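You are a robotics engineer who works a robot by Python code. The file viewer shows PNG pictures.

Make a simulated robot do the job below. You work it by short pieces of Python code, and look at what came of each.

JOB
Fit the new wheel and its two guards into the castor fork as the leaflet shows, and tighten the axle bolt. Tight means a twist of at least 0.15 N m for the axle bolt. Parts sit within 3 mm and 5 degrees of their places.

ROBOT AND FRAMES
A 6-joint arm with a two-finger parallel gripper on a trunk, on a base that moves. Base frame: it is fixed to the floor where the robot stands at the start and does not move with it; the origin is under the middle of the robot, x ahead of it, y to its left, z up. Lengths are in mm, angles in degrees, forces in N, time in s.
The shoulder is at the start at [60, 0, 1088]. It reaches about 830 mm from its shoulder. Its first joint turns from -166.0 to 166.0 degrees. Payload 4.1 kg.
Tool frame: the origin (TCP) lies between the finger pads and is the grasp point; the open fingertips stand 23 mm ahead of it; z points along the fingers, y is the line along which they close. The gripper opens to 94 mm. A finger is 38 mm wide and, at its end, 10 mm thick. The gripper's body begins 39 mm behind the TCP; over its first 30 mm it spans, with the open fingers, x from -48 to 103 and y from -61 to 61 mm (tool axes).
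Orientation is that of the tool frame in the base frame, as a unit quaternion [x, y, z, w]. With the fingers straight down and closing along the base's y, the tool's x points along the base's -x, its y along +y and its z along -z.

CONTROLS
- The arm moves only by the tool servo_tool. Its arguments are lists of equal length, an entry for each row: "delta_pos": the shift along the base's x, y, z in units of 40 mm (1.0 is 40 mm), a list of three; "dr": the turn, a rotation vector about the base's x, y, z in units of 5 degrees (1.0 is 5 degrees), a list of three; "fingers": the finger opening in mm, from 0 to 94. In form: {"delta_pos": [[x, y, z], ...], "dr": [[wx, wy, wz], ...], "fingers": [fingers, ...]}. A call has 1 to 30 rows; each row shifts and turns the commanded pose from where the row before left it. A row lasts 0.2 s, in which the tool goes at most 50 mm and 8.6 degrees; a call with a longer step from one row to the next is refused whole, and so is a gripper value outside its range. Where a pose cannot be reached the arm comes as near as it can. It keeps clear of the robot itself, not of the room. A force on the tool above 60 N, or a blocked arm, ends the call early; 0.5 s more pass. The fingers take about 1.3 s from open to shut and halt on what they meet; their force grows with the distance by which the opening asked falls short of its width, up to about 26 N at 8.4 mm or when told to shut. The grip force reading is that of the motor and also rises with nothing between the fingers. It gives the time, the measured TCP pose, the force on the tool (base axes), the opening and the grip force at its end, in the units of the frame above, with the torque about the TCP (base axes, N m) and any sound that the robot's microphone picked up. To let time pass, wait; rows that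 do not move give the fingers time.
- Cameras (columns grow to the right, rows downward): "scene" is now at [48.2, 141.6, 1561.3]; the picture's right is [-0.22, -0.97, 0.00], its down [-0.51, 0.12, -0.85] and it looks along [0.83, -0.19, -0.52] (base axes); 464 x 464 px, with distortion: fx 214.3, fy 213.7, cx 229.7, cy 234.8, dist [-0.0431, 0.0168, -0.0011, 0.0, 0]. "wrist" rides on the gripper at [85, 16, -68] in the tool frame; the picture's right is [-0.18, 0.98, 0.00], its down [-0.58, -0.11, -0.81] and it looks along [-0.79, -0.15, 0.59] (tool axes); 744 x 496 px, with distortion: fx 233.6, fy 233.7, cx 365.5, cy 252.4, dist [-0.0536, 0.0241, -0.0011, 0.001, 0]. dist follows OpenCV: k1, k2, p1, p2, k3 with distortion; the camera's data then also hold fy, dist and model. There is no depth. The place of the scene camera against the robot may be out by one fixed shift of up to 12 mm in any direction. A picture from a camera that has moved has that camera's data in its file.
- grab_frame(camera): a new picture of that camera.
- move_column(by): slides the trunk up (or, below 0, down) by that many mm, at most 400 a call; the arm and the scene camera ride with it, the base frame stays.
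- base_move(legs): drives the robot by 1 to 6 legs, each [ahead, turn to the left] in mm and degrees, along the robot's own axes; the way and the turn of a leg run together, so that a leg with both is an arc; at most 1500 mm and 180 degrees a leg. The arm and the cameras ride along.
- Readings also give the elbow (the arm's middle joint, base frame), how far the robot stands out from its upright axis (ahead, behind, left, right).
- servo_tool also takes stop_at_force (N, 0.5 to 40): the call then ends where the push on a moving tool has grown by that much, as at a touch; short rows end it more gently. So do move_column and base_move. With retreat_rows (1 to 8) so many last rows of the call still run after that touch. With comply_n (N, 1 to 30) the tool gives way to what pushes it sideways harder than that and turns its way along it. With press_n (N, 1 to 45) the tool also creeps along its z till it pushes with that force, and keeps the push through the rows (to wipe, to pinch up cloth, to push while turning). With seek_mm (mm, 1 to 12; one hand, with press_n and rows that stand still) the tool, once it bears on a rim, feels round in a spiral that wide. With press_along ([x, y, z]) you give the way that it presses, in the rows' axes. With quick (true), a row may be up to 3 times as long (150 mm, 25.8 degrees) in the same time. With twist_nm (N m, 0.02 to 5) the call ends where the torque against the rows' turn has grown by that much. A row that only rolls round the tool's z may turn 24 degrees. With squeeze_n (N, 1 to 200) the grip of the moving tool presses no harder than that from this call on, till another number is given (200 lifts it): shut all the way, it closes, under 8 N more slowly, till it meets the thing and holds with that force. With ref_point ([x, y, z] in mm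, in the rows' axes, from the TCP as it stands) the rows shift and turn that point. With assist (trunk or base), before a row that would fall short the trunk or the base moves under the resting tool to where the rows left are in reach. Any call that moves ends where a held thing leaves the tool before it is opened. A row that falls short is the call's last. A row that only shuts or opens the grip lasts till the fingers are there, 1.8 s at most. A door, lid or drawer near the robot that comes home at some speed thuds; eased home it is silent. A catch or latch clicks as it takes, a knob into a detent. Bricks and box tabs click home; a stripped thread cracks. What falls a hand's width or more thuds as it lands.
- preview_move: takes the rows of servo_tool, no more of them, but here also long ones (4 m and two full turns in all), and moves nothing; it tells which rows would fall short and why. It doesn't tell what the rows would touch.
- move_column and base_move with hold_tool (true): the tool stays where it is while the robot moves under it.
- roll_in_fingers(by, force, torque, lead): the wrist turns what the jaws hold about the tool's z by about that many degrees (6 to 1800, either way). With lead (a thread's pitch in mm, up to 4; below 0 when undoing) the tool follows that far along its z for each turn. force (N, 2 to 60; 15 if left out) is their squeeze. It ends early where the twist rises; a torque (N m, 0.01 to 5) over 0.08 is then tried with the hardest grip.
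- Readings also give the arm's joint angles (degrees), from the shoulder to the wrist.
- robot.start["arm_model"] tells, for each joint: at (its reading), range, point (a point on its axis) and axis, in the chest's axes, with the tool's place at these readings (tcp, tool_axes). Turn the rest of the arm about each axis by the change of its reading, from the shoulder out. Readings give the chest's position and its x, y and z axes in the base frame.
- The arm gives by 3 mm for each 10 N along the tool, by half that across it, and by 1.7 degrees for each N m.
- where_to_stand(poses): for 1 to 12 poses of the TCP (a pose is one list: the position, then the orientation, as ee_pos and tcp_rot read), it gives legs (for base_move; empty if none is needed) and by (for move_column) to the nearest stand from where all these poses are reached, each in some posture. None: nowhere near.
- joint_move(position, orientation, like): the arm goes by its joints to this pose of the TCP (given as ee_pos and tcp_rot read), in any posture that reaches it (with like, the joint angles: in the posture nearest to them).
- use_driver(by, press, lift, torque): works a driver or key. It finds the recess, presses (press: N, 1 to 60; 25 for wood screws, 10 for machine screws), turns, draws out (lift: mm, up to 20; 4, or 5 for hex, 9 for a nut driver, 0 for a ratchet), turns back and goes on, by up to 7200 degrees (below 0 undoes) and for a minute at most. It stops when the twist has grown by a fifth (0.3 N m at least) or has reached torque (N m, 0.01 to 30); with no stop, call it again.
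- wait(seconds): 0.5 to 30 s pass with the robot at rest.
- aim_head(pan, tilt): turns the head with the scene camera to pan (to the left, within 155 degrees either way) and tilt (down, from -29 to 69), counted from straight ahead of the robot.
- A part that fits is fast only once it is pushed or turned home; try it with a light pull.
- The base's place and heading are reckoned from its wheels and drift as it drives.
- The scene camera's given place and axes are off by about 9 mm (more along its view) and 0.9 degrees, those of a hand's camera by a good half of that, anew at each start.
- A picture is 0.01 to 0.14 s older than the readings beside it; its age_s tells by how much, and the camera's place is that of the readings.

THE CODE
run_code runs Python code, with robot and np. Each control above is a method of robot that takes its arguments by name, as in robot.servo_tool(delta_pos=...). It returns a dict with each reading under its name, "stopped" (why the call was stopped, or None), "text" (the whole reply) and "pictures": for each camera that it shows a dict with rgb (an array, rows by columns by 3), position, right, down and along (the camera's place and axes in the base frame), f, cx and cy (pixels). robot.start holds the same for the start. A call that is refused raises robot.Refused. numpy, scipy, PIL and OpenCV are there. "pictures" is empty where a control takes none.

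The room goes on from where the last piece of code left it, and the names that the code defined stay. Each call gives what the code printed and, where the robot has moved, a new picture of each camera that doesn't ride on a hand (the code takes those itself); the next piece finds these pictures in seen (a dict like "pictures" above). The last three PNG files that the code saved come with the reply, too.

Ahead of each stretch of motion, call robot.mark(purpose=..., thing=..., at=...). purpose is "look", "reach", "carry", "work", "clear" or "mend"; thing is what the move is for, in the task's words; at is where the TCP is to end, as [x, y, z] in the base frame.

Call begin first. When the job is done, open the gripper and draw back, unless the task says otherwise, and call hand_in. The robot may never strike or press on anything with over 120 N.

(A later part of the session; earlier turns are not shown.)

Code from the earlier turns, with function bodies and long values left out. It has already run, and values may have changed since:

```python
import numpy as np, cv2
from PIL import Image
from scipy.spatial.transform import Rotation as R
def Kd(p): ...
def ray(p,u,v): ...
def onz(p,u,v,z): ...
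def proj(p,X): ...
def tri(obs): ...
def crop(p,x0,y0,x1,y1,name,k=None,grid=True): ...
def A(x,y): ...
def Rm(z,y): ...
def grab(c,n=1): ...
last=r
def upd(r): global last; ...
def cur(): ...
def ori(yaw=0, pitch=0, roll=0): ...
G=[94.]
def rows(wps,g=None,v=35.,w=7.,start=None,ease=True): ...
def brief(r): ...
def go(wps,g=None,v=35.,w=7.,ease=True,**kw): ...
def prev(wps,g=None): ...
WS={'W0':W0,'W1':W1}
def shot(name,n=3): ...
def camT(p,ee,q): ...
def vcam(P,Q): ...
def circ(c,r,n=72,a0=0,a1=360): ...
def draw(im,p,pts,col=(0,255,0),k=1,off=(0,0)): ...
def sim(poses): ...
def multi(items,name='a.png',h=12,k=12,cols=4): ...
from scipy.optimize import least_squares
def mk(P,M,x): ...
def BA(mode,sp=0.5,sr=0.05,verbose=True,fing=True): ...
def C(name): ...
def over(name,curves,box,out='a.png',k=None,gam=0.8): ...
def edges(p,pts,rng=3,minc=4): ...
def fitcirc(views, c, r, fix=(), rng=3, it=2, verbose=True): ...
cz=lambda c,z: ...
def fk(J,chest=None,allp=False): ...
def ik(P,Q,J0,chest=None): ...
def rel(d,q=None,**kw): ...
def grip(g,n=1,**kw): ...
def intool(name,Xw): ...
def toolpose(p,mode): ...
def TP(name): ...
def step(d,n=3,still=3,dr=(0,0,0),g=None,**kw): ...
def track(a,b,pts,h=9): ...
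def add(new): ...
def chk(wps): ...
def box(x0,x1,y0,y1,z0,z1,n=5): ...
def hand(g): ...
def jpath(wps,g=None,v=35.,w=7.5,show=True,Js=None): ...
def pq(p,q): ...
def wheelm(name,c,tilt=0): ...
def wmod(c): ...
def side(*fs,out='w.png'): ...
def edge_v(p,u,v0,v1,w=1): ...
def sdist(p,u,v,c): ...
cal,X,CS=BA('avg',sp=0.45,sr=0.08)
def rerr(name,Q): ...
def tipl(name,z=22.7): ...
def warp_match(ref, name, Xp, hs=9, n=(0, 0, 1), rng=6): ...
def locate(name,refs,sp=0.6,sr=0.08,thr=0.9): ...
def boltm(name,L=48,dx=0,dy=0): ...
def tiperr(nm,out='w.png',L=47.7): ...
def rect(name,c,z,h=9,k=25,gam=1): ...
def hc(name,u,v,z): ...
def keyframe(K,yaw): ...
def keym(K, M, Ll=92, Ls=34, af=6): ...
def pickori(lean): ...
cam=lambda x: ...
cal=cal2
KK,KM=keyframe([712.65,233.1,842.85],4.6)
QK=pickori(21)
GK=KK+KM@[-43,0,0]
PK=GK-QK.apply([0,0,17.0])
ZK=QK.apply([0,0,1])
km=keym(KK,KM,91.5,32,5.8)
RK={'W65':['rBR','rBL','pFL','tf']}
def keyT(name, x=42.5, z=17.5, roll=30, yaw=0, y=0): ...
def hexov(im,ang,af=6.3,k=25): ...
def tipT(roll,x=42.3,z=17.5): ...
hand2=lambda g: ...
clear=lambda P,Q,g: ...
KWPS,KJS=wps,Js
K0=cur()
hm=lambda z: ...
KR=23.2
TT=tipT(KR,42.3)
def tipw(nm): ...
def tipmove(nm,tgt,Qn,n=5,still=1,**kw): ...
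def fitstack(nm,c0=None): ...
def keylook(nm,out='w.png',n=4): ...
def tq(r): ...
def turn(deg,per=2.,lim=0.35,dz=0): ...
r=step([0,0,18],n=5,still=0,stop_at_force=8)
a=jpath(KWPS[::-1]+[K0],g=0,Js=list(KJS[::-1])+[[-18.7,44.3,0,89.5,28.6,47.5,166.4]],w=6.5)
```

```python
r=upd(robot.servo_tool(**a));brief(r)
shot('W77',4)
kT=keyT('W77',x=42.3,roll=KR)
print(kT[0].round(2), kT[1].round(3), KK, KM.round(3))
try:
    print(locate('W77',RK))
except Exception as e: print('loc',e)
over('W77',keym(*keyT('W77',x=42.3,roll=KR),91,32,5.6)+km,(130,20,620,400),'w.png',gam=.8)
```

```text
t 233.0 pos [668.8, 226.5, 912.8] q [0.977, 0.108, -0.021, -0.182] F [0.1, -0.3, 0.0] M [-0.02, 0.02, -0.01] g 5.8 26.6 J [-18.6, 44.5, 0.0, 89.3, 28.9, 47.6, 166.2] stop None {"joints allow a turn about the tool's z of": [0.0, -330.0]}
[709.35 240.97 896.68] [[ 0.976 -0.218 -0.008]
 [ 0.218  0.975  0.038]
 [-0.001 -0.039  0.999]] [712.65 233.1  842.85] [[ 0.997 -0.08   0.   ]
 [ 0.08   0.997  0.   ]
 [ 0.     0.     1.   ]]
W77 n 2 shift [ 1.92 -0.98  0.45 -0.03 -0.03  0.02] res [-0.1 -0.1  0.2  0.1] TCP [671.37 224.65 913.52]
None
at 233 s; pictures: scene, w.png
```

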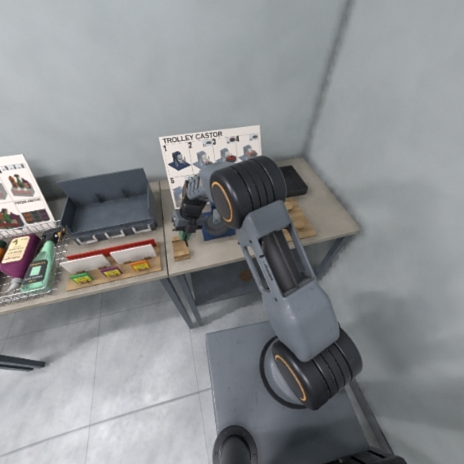

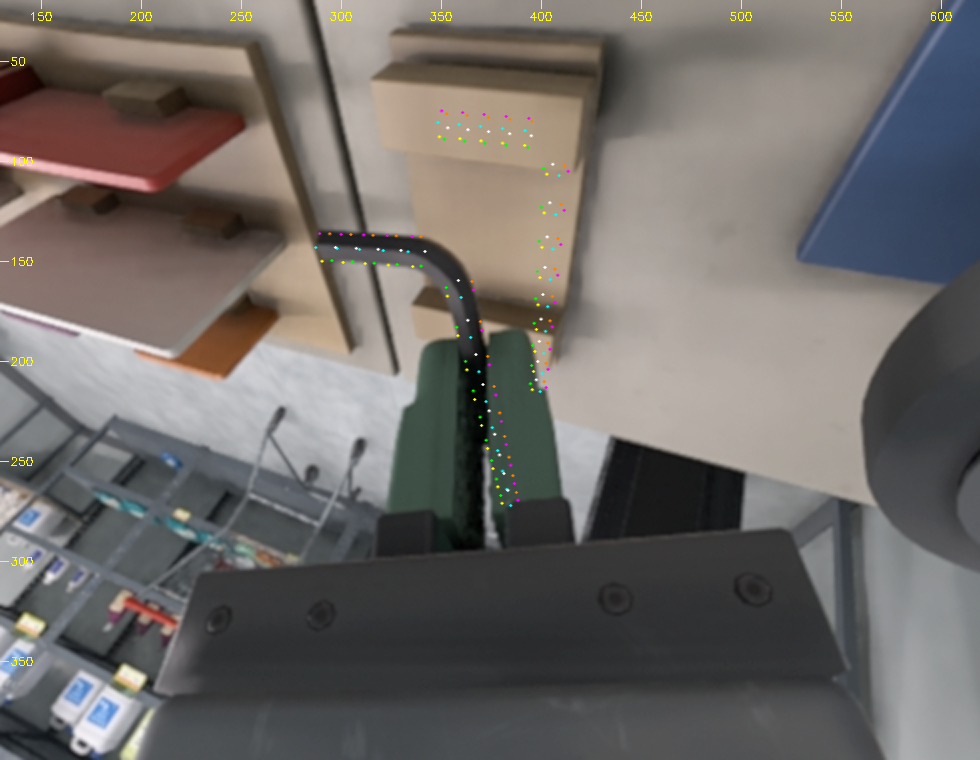

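```python
for k in X:
    if 600<X[k][0]<760 and X[k][1]>200 and X[k][1]<300: print(k,np.round(X[k],1))
P,M=TP('W77');Pc,Qc=cur();print(P,Pc)
print(PK,QK.as_quat(),ZK,GK)
off=Pc-P
tgt=np.array([670.7,224.5+3.5,859.5])+off
print('tgt',tgt)
for s in np.linspace(0,1,6):
    p_=Pc+(tgt-Pc)*s; q_=R.from_rotvec((QK*Qc.inv()).as_rotvec()*s)*Qc
    print(p_.round(1),ik(p_,q_,last['joint angles']),clear(p_,q_,0))
for g in (15,):
  for s in (0,10,20,40,60):
    p_=tgt+[0,0,s]; print(s,clear(p_,QK,g))
prev([(tgt+[0,0,5],QK),(tgt,QK)])
```

```text
keymark [668.8 229.6 846.4]
rBR [720.4 228.9 840.1]
rFL [700.9 288.8 837. ]
tn [708.4 264.9 845.6]
tf [711.8 265.2 845.7]
rBL [716.4 287.5 840.1]
nBL [642.1 283.3 839.5]
[671.3728422  224.64824282 913.51945154] [668.8 226.5 912.8]
[670.27710054 223.57881501 858.72086725] [-0.98246279 -0.03945978  0.00731344  0.18208872] [-0.02874072  0.3572136  -0.93358043] [669.78850823 229.65144625 842.85      ]
tgt [668.1271578  229.85175718 858.78054846]
[668.8 226.5 912.8] (array([-18.9,  44.6,   0. ,  89.2,  29. ,  47.7, 166.3]), 0.0) {'base': 61.4, 'wheel': 38.9, 'bolt': 65.0, 'jig': 61.0, 'xmax': 785.0}
[668.7 227.2 902. ] (array([-19. ,  45.6,   0. ,  89.6,  29.8,  45.8, 166.8]), 0.0) {'base': 50.6, 'wheel': 30.5, 'bolt': 62.0, 'jig': 54.0, 'xmax': 783.0}
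[668.5 227.8 891.2] (array([-19.1,  46.7,   0. ,  90. ,  30.7,  44. , 167.3]), 0.0) {'base': 39.8, 'wheel': 24.0, 'bolt': 58.0, 'jig': 48.0, 'xmax': 782.0}
[668.4 228.5 880.4] (array([-19.3,  47.7,   0. ,  90.2,  31.6,  42.2, 167.8]), 0.0) {'base': 29.0, 'wheel': 20.1, 'bolt': 54.0, 'jig': 43.0, 'xmax': 780.0}
[668.3 229.2 869.6] (array([-19.4,  48.9,   0. ,  90.4,  32.6,  40.5, 168.2]), 0.0) {'base': 18.2, 'wheel': 16.2, 'bolt': 50.0, 'jig': 37.0, 'xmax': 778.0}
[668.1 229.9 858.8] (array([-19.5,  50. ,   0. ,  90.5,  33.6,  38.8, 168.6]), 0.0) {'base': 7.4, 'wheel': 12.7, 'bolt': 46.0, 'jig': 32.0, 'xmax': 776.0}
0 {'base': 4.8, 'wheel': 12.7, 'bolt': 46.0, 'jig': 32.0, 'xmax': 776.0}
10 {'base': 14.8, 'wheel': 15.9, 'bolt': 50.0, 'jig': 35.0, 'xmax': 776.0}
20 {'base': 24.8, 'wheel': 19.6, 'bolt': 54.0, 'jig': 39.0, 'xmax': 776.0}
40 {'base': 44.8, 'wheel': 28.5, 'bolt': 61.0, 'jig': 46.0, 'xmax': 776.0}
60 {'base': 64.8, 'wheel': 44.4, 'bolt': 68.0, 'jig': 57.0, 'xmax': 776.0}
every row is in reach
at 233 s; pictures: scene
```

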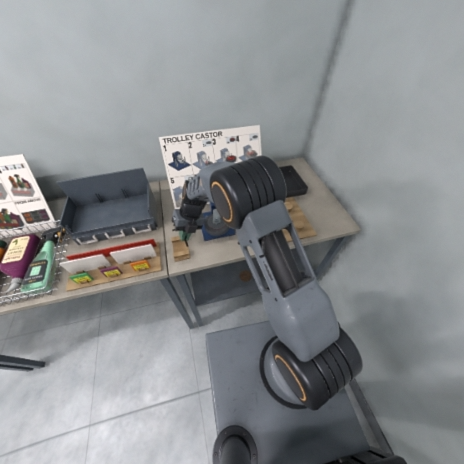

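```python
tgt=tgt+[0.8,0,0]
r=go([(tgt+[0,0,6],QK)],g=0,v=14,w=3)
shot('W78',4)
try: locate('W78',{'W65':['rBR','rBL','pFL'],'W77':['rBR','rBL','pFL','rFL']})
except Exception as e: print('loc',e)
kT=keyT('W78',x=42.3,roll=KR);print(kT[0].round(2),kT[1].round(3), 'tip', (kT[0]+kT[1][:,1]*32).round(2))
over('W78',keym(*kT,91,32,5.6),(200,20,620,320),'w.png',gam=.8)
```

```text
t 234.7 pos [670.6, 228.8, 864.3] q [0.983, 0.039, -0.007, -0.181] F [1.4, 0.1, -1.0] M [0.01, 0.0, 0.02] g 5.8 26.1 J [-19.2, 49.3, 0.0, 90.6, 33.0, 39.3, 169.0] stop None {"joints allow a turn about the tool's z of": [0.0, -340.0]}
W78 n 5 shift [ 0.38 -1.77  0.96  0.13 -0.06  0.06] res [ 0.   0.1 -0.4  0.1  0.1 -0.2  0.2  0.2 -0.  -0.2] TCP [671.06 227.34 865.39]
[712.77 236.97 849.17] [[ 0.997 -0.08  -0.006]
 [ 0.081  0.996  0.04 ]
 [ 0.003 -0.04   0.999]] tip [710.2  268.84 847.89]
at 235 s; pictures: scene, w.png
```

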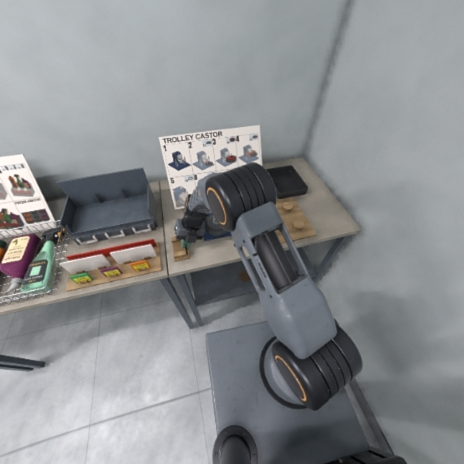

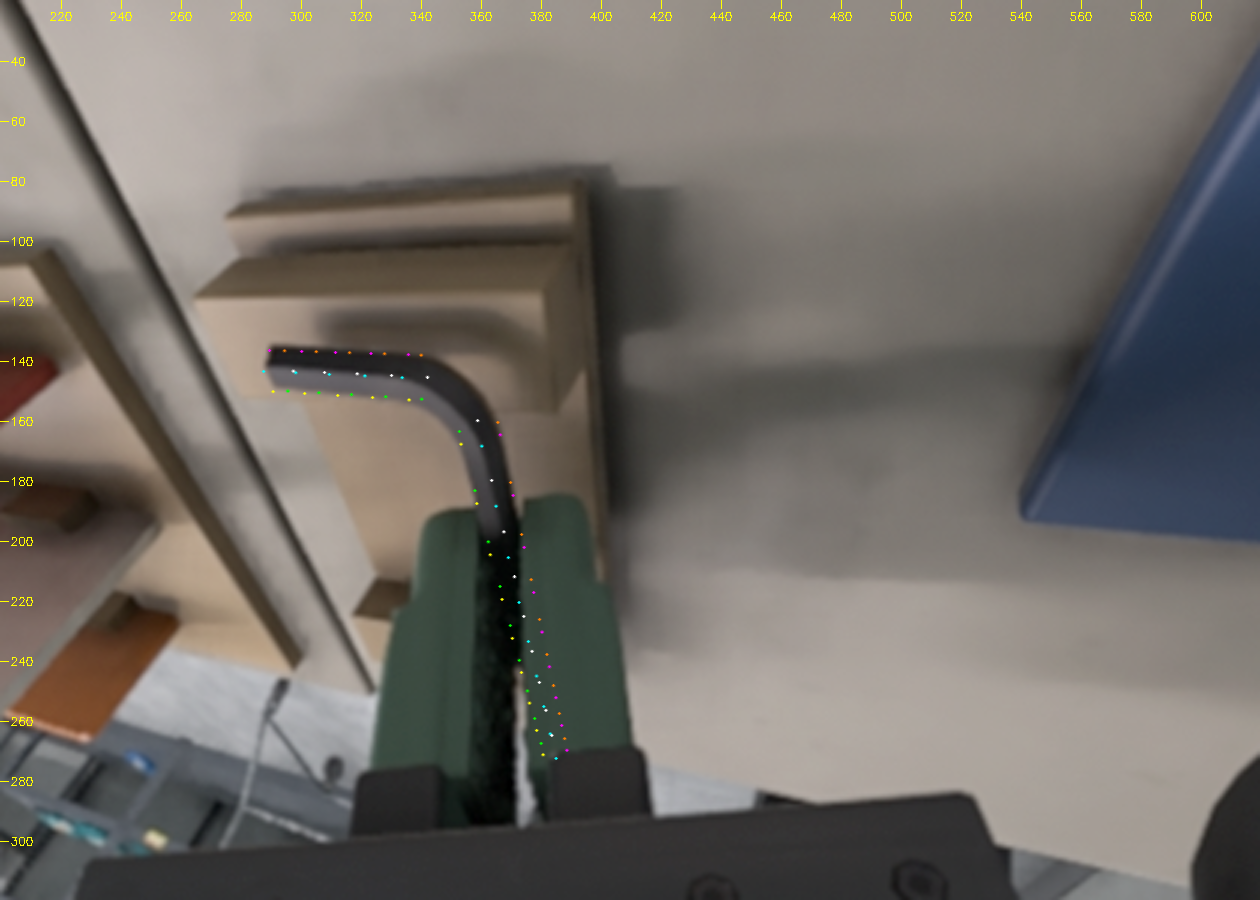

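```python
r=step([0,0,-6.2],n=7,still=2,stop_at_force=4)
shot('W79',4)
try: locate('W79',{'W78':['rBR','rBL','pFL'],'W77':['rBR','rBL','pFL']})
except Exception as e: print('loc',e)
kT=keyT('W79',x=42.3,roll=KR);print(kT[0].round(2),kT[1].round(3), 'tip', (kT[0]+kT[1][:,1]*32).round(2))
over('W79',keym(*kT,91,32,5.6),(200,20,620,320),'w.png',gam=.8)
```

```text
t 236.6 pos [669.3, 228.3, 860.2] q [0.982, 0.04, -0.006, -0.184] F [-0.8, -0.8, 2.7] M [0.13, -0.1, 0.0] g 5.8 25.8 J [-19.1, 49.9, 0.0, 90.5, 33.6, 38.8, 168.2] stop None {'mean force': [-0.55, -0.16, 2.32], "joints allow a turn about the tool's z of": [0.0, -340.0]}
W79 n 5 shift [ 1.39 -1.28  0.93  0.16 -0.01 -0.01] res [ 0.1 -0.1 -0.9  0.5  0.1  0.1  0.7 -0.1 -0.2 -0.1] TCP [671.28 227.27 861.34]
[713.02 237.   845.26] [[ 0.997 -0.081 -0.009]
 [ 0.081  0.996  0.035]
 [ 0.006 -0.036  0.999]] tip [710.44 268.87 844.12]
at 237 s; pictures: scene, w.png
```

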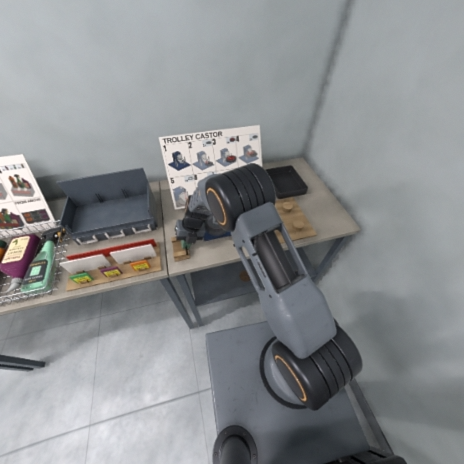

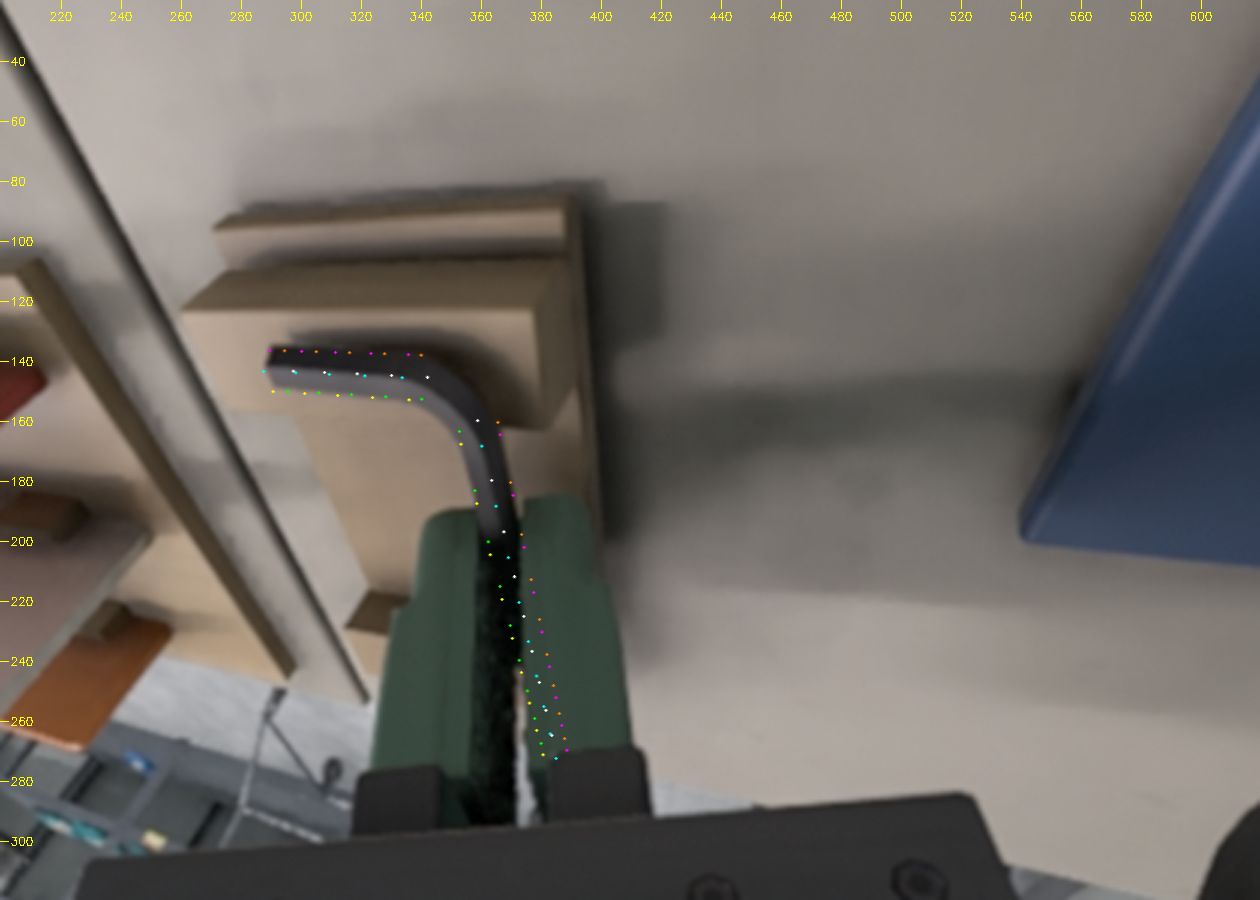

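```python
Pc,Qc=cur(); zt=Qc.as_matrix()[:,2]
J0=np.array(last['joint angles'])
def cost(x):
    J=np.array([x[0],x[1],0,x[2],x[3],x[4],x[5]]);p_,m_=fk(J);cam=mk(p_,m_,cal)
    uv=proj(cam,[[710,103,890],[670,240,843]])
    return np.r_[(p_-[600,200,975])/8,(J-J0)/25,(uv[0,1]-130)/15,(uv[1,1]-150)/40,(uv[:,0].mean()-365)/60]
so=least_squares(cost,[-15,30,118,33,0,150]);x=so.x;JE=np.array([x[0],x[1],0,x[2],x[3],x[4],x[5]]);pe,me=fk(JE)
print(JE.round(1),pe.round(),me.round(2),proj(mk(pe,me,cal),[[710,103,890],[670,240,843],[710,103,916],[800,100,900]]).round())
```

```text
[-25.6  17.8   0.  125.3  17.    5.8 156.2] [604. 199. 976.] [[ 0.71  0.53  0.46]
 [ 0.47 -0.84  0.25]
 [ 0.52  0.04 -0.85]] [[ 561.  130.]
 [ 367.  114.]
 [ 591.  125.]
 [ 767. -105.]]
at 237 s; pictures: none, as the robot has not moved
```

```python
def cost(x):
    J=np.array([x[0],x[1],0,x[2],x[3],x[4],x[5]]);p_,m_=fk(J);cam=mk(p_,m_,cal)
    uv=proj(cam,[[710,103,890],[670,240,843]])
    return np.r_[(p_-[620,215,990])/[12,12,8],(J-J0)/25,(uv[0,1]-110)/15,(uv[1,1]-120)/40,(uv[:,0].mean()-365)/80,(J[5]-14)/2,(J[4]-28)/5]
so=least_squares(cost,[-15,30,118,33,0,150]);x=so.x;JE=np.array([x[0],x[1],0,x[2],x[3],x[4],x[5]]);pe,me=fk(JE)
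print(JE.round(1),pe.round(),me.round(2),proj(mk(pe,me,cal),[[710,103,890],[670,240,843],[710,103,916]]).round())
w1=(Pc-zt*16+[0,1.5,0],Qc)
w2=(Pc-zt*16+[-3,0,35],R.from_euler('z',5,degrees=True)*Qc)
RW=[w1,w2,(pe,R.from_matrix(me))]
a=jpath(RW,g=16,v=25,w=5,Js=[J0.tolist(),J0.tolist(),JE.tolist()])
print(robot.preview_move(**a)['text'])
```

```text
[-24.2  19.4   0.  118.9  27.4  14.2 159.7] [622. 211. 990.] [[ 0.84  0.37  0.39]
 [ 0.26 -0.92  0.3 ]
 [ 0.47 -0.15 -0.87]] [[600. 111.]
 [389. 130.]
 [634. 105.]]
wp [-18.8  47.9   0.   91.2  32.9  40.2 168.8] 0.0
wp [-18.6  43.9   0.   91.2  30.1  45.4 167.4] 0.0
wp [-24.2  19.4   0.  118.9  27.4  14.2 159.7] 0.0
[669. 226. 867.] [-19.  49.   0.  91.  33.  39. 169.] {'base': 12.9, 'wheel': 11.3, 'bolt': 45.0, 'jig': 30.0, 'xmax': 777.0}
[670. 224. 883.] [-19.  47.   0.  91.  32.  41. 169.] {'base': 28.3, 'wheel': 15.6, 'bolt': 49.0, 'jig': 36.0, 'xmax': 779.0}
[666. 222. 905.] [-19.  45.   0.  91.  30.  45. 168.] {'base': 50.4, 'wheel': 29.4, 'bolt': 58.0, 'jig': 49.0, 'xmax': 779.0}
[671. 223. 927.] [-19.  42.   0.  91.  30.  45. 167.] {'base': 71.6, 'wheel': 50.0, 'bolt': 67.0, 'jig': 68.0, 'xmax': 782.0}
[673. 224. 949.] [-19.  39.   0.  92.  29.  45. 166.] {'base': 93.1, 'wheel': 69.5, 'bolt': 81.0, 'jig': 91.0, 'xmax': 782.0}
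[669. 224. 971.] [-19.  35.   0.  95.  28.  44. 164.] {'base': 114.5, 'wheel': 81.9, 'bolt': 98.0, 'jig': 111.0, 'xmax': 777.0}
[658. 224. 987.] [-20.  30.   0. 100.  28.  40. 163.] {'base': 130.2, 'wheel': 93.8, 'bolt': 116.0, 'jig': 132.0, 'xmax': 762.0}
[645. 222. 992.] [-21.  26.   0. 105.  28.  34. 162.] {'base': 134.8, 'wheel': 99.2, 'bolt': 125.0, 'jig': 142.0, 'xmax': 745.0}
[635. 219. 992.] [-22.  23.   0. 110.  27.  28. 161.] {'base': 133.7, 'wheel': 100.3, 'bolt': 127.0, 'jig': 146.0, 'xmax': 730.0}
[628. 215. 991.] [-23.  21.   0. 115.  27.  21. 160.] {'base': 129.3, 'wheel': 99.5, 'bolt': 127.0, 'jig': 149.0, 'xmax': 717.0}
[624. 212. 990.] [-24.  20.   0. 118.  27.  16. 160.] {'base': 126.5, 'wheel': 98.6, 'bolt': 126.0, 'jig': 149.0, 'xmax': 708.0}
[622. 211. 990.] [-24.  19.   0. 119.  27.  14. 160.] {'base': 125.5, 'wheel': 98.4, 'bolt': 126.0, 'jig': 150.0, 'xmax': 704.0}
every row is in reach
at 237 s; pictures: scene
```

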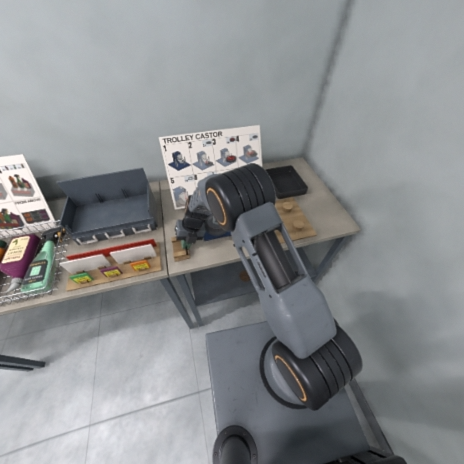

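```python
robot.mark(purpose='clear',thing='hex key',at=pe.round(1).tolist())
r=grip(16)
shot('W80',4)
over('W80',[],(200,20,620,320),'w.png',gam=.8)
```

```text
t 237.6 pos [669.8, 229.0, 858.8] q [0.983, 0.041, -0.007, -0.179] F [0.4, -0.2, -0.2] M [0.0, 0.02, 0.02] g 15.5 0.1 J [-19.3, 50.0, 0.0, 90.3, 32.8, 38.8, 169.0] stop None {'mean force': [-0.05, -0.24, 1.37], "joints allow a turn about the tool's z of": [0.0, -340.0]}
at 238 s; pictures: scene, w.png
```

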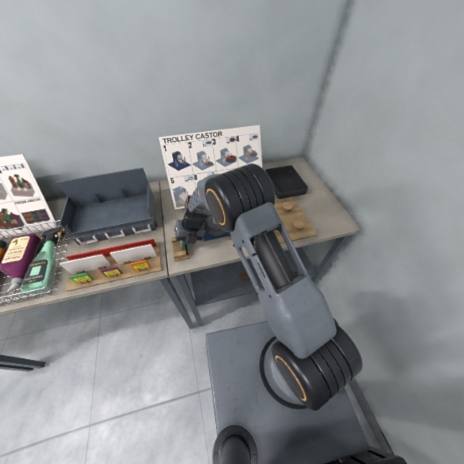

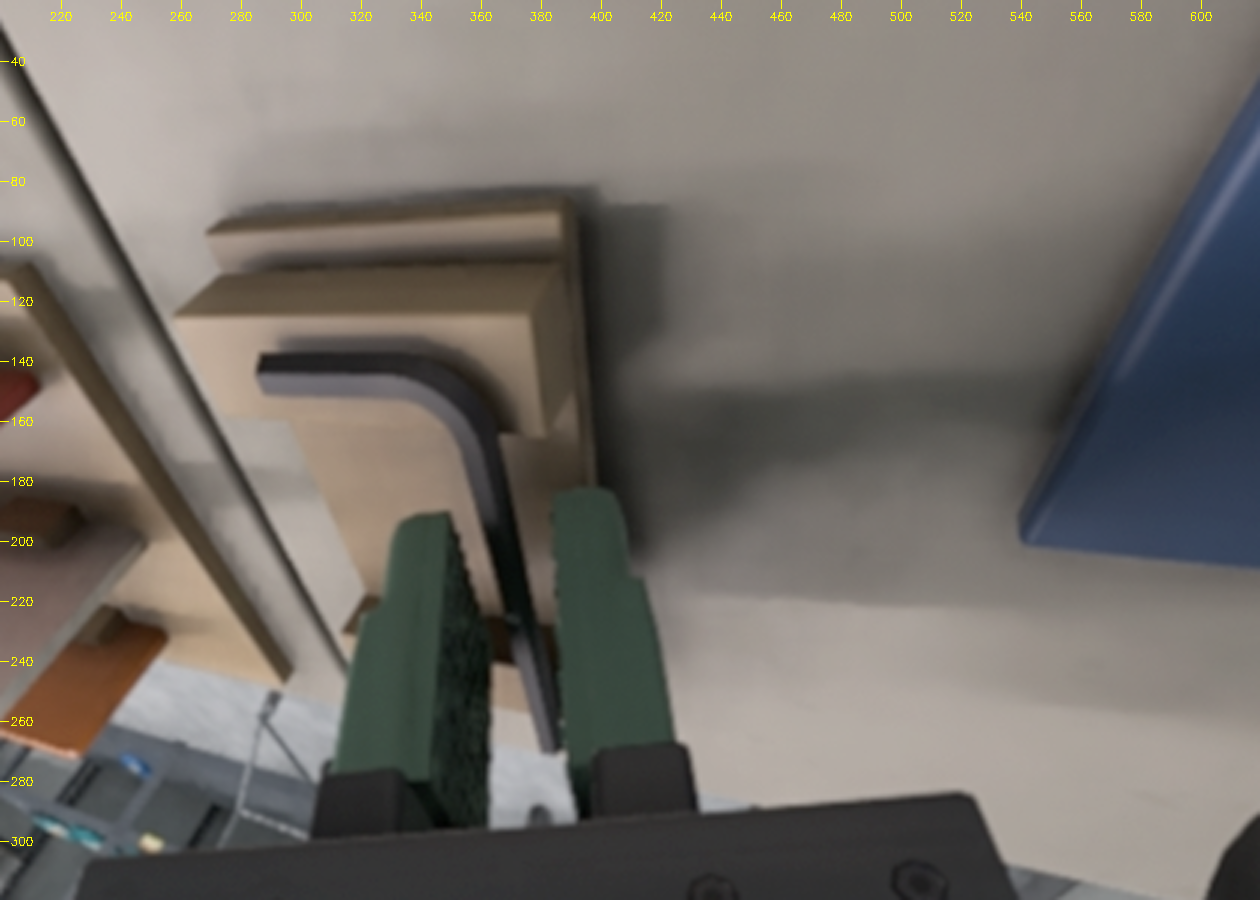

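```python
n=len(a['dr']);a['fingers']=[16.]*4+[94.]*(n-4);G[0]=94
r=upd(robot.servo_tool(**a));brief(r)
shot('W81',6)
over('W81',[],(470,20,744,220),'b.png',gam=.75)
print(r['text'])
```

```text
t 240.3 pos [621.4, 211.9, 989.2] q [0.953, 0.162, 0.227, -0.116] F [0.2, 0.8, 0.0] M [-0.01, 0.01, 0.0] g 93.8 0.1 J [-24.3, 19.5, 0.0, 119.0, 25.8, 13.8, 161.5] stop None {"joints allow a turn about the tool's z of": [10.0, -330.0]}
time_s: 240.3
ee_pos: [621.4, 211.9, 989.2]
tcp_rot: [0.953, 0.162, 0.227, -0.116]
ft_force: [0.2, 0.8, 0.0]
moment: [-0.01, 0.01, 0.0]
grip_width: 93.8
gripper_force: 0.1
joint angles: [-24.3, 19.5, 0.0, 119.0, 25.8, 13.8, 161.5]
elbow: [322.1, 54.4, 1367.3]
joints allow a turn about the tool's z of: [10.0, -330.0]
trunk travel left (down, up): [-518.0, 72.0]
robot x, y, heading: [140.0, -3.3, -0.0]
stands out: [557.0, 255.0, 276.0, 268.0]
chest position: [137.7, -2.0, 1088.2]
chest axes: [[1.0, 0.0022, 0.0], [-0.0022, 1.0, -0.0001], [0.0, 0.0001, 1.0]]
head pan, tilt: [-10.1, 52.0]
at 240 s; pictures: scene, w.png, b.png
```

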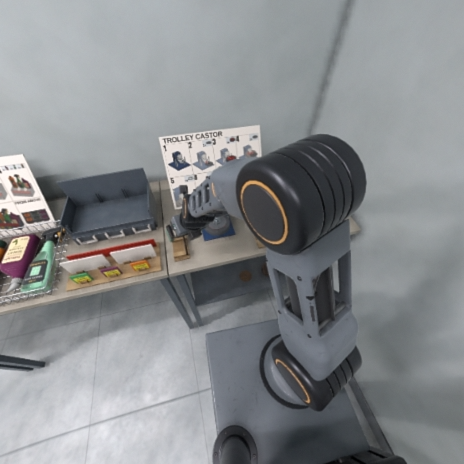

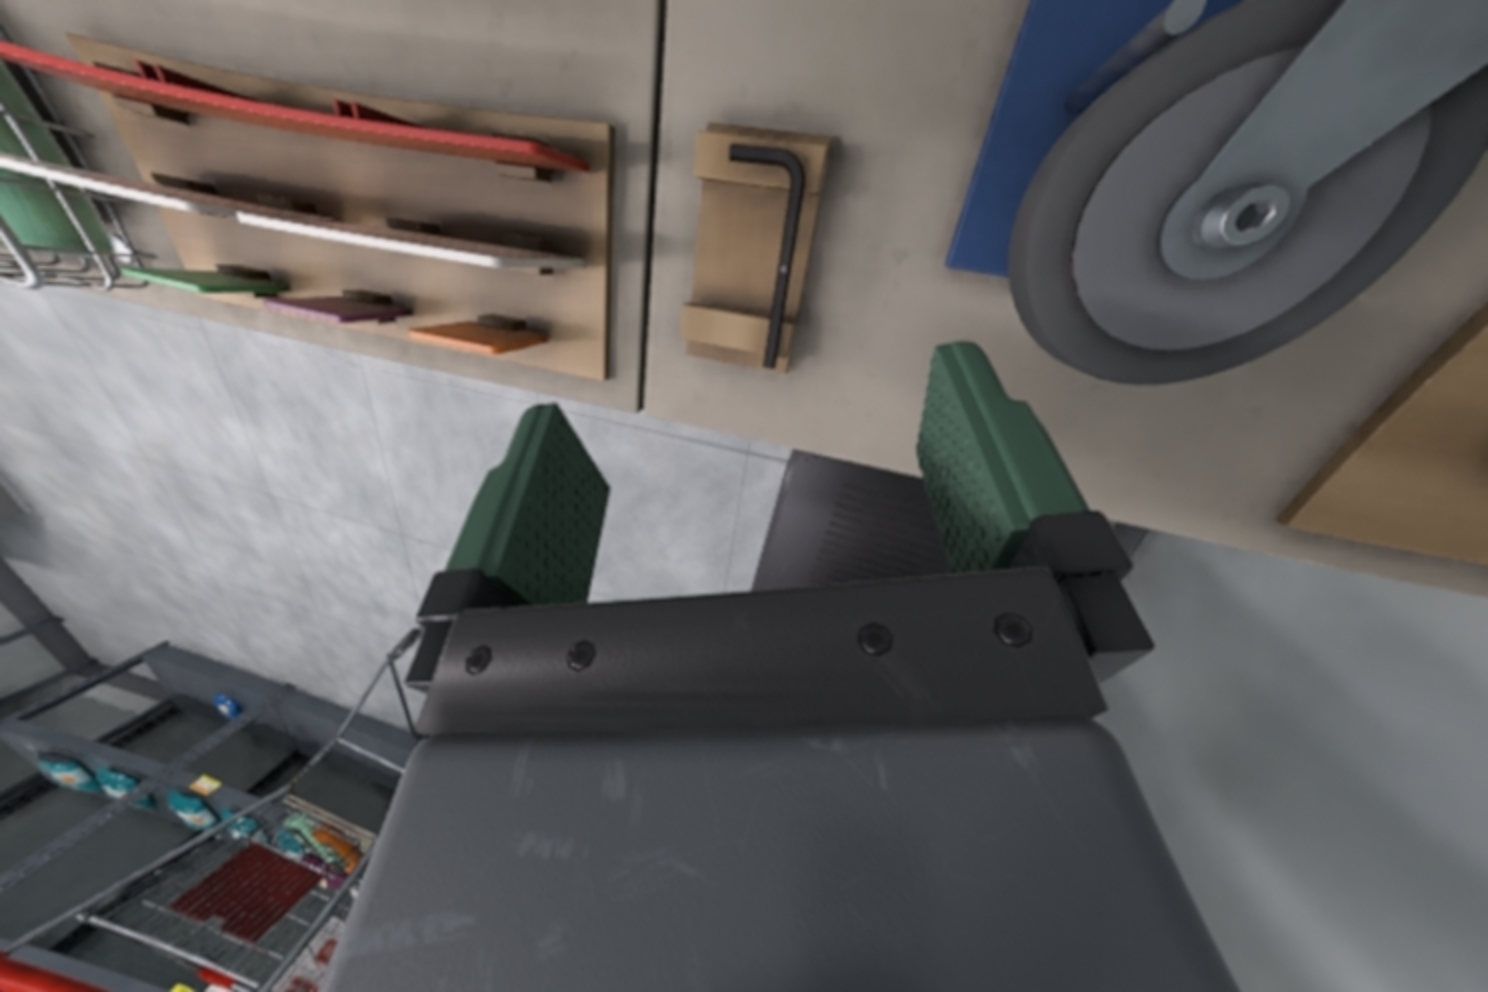

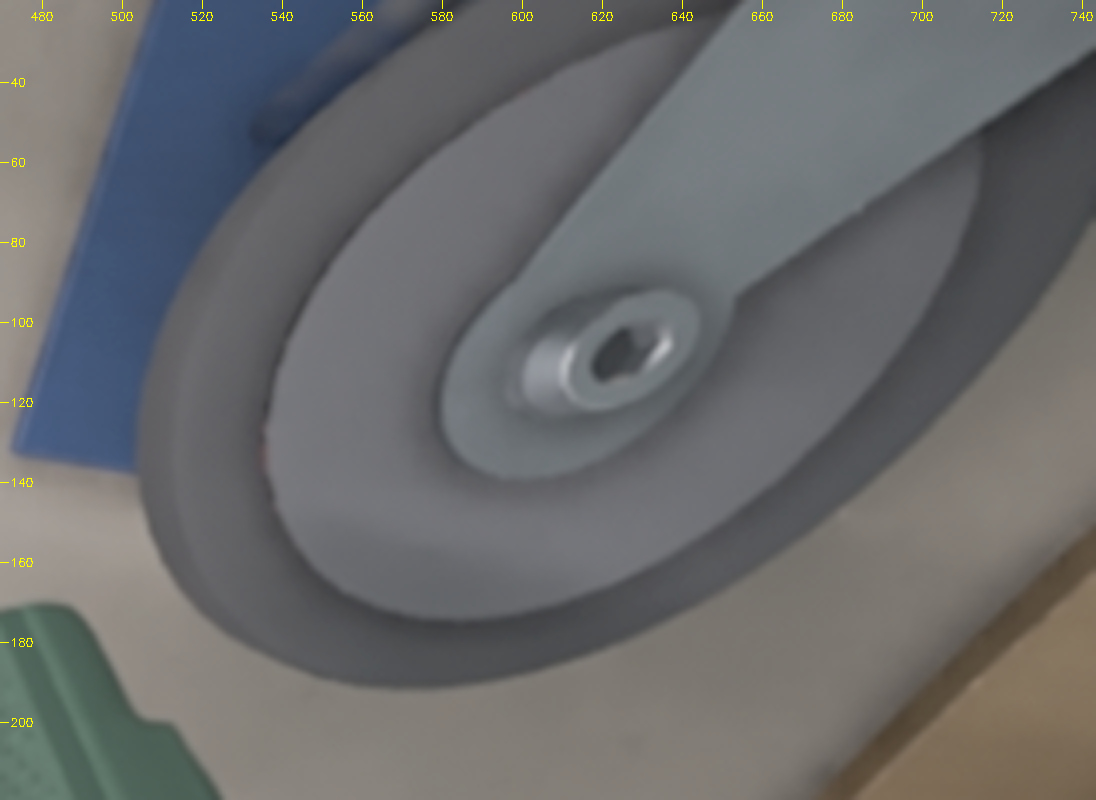

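```python
shot('W82',12)
im=WS['W82']['rgb'].astype(float)[70:150,565:675]
lo,hi=np.percentile(im,2),np.percentile(im,99.3)
Image.fromarray(np.clip((im-lo)/(hi-lo)*255,0,255).astype(np.uint8)).resize((1100,800),Image.BICUBIC).save('a.png')
try: locate('W82',{'W65':['rBR','rBL','pFL','nBL'],'W77':['rBR','rBL','pFL','rFL']},sp=2,sr=.2,thr=.8)
except Exception as e: print('loc',e)
try:
    g_,c_=fitstack('W82',np.array([710.4,103.1,916]));print(g_,c_)
except Exception as e: print('fit',e)
A=np.array([710.4,103.1])
over('W82',[circ(np.r_[A,915.6],6.3,20),circ(np.r_[A,908],8,24),circ(np.r_[A,906.4],15,40),circ(np.r_[A,901.4],35.8,70),circ(np.r_[A,886],50,90)],(470,20,744,220),'w.png',gam=.75)
```

```text
W82 n 3 shift [ 1.24 -0.49  3.88 -0.03 -0.1   1.05] res [ 0.1 -0.1  0.1 -0.1 -0.2  0.2] TCP [622.94 211.1  993.45]
[711.27 105.22 906.34  35.75] n 54 med 0.06
[711.25 105.77 911.44  14.87] n 38 med 0.01
[711.270031   105.21620664 906.34356033  35.75      ] [711.25100583 105.77448016 911.44356033  14.87078221]
at 240 s; pictures: a.png, w.png
```

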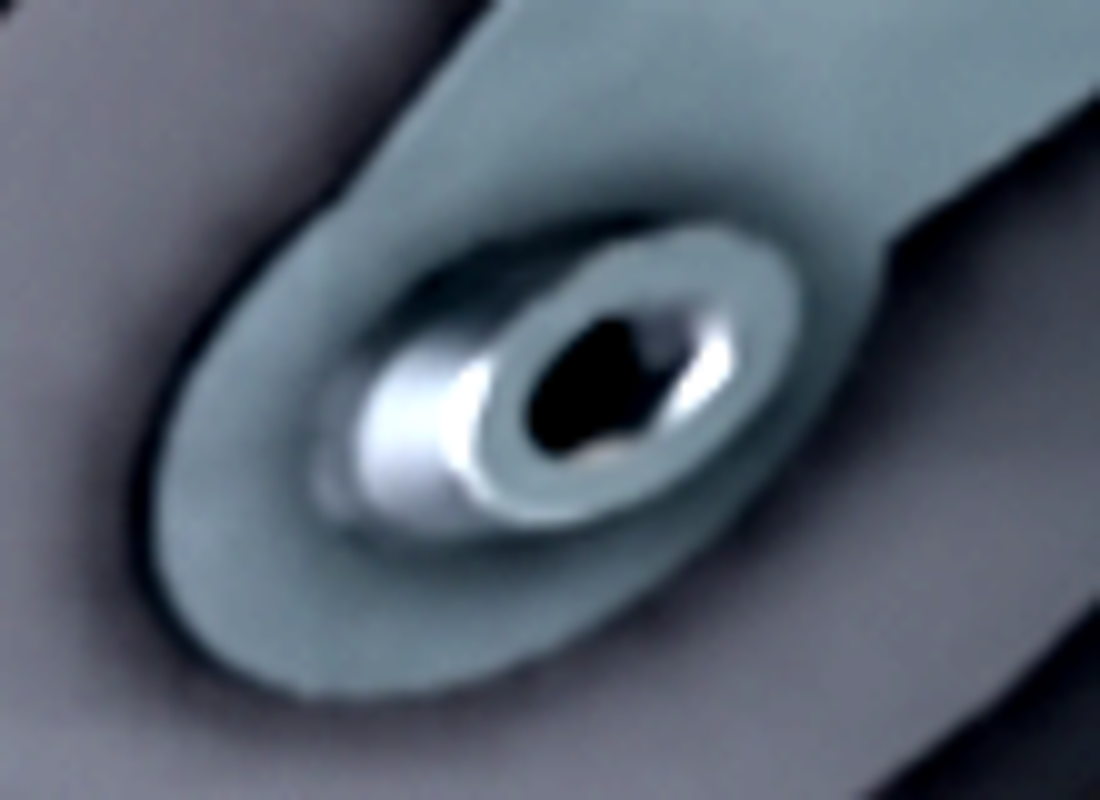

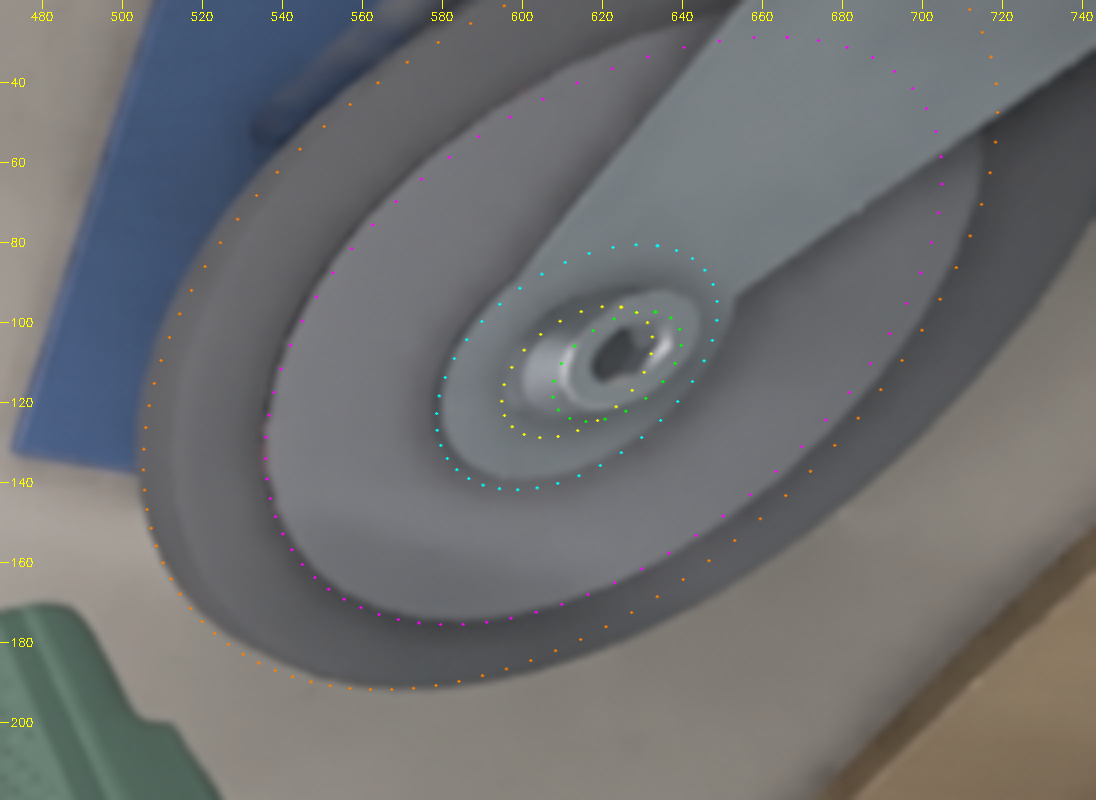

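Request:
hand_in()

```text
Handed in.
```

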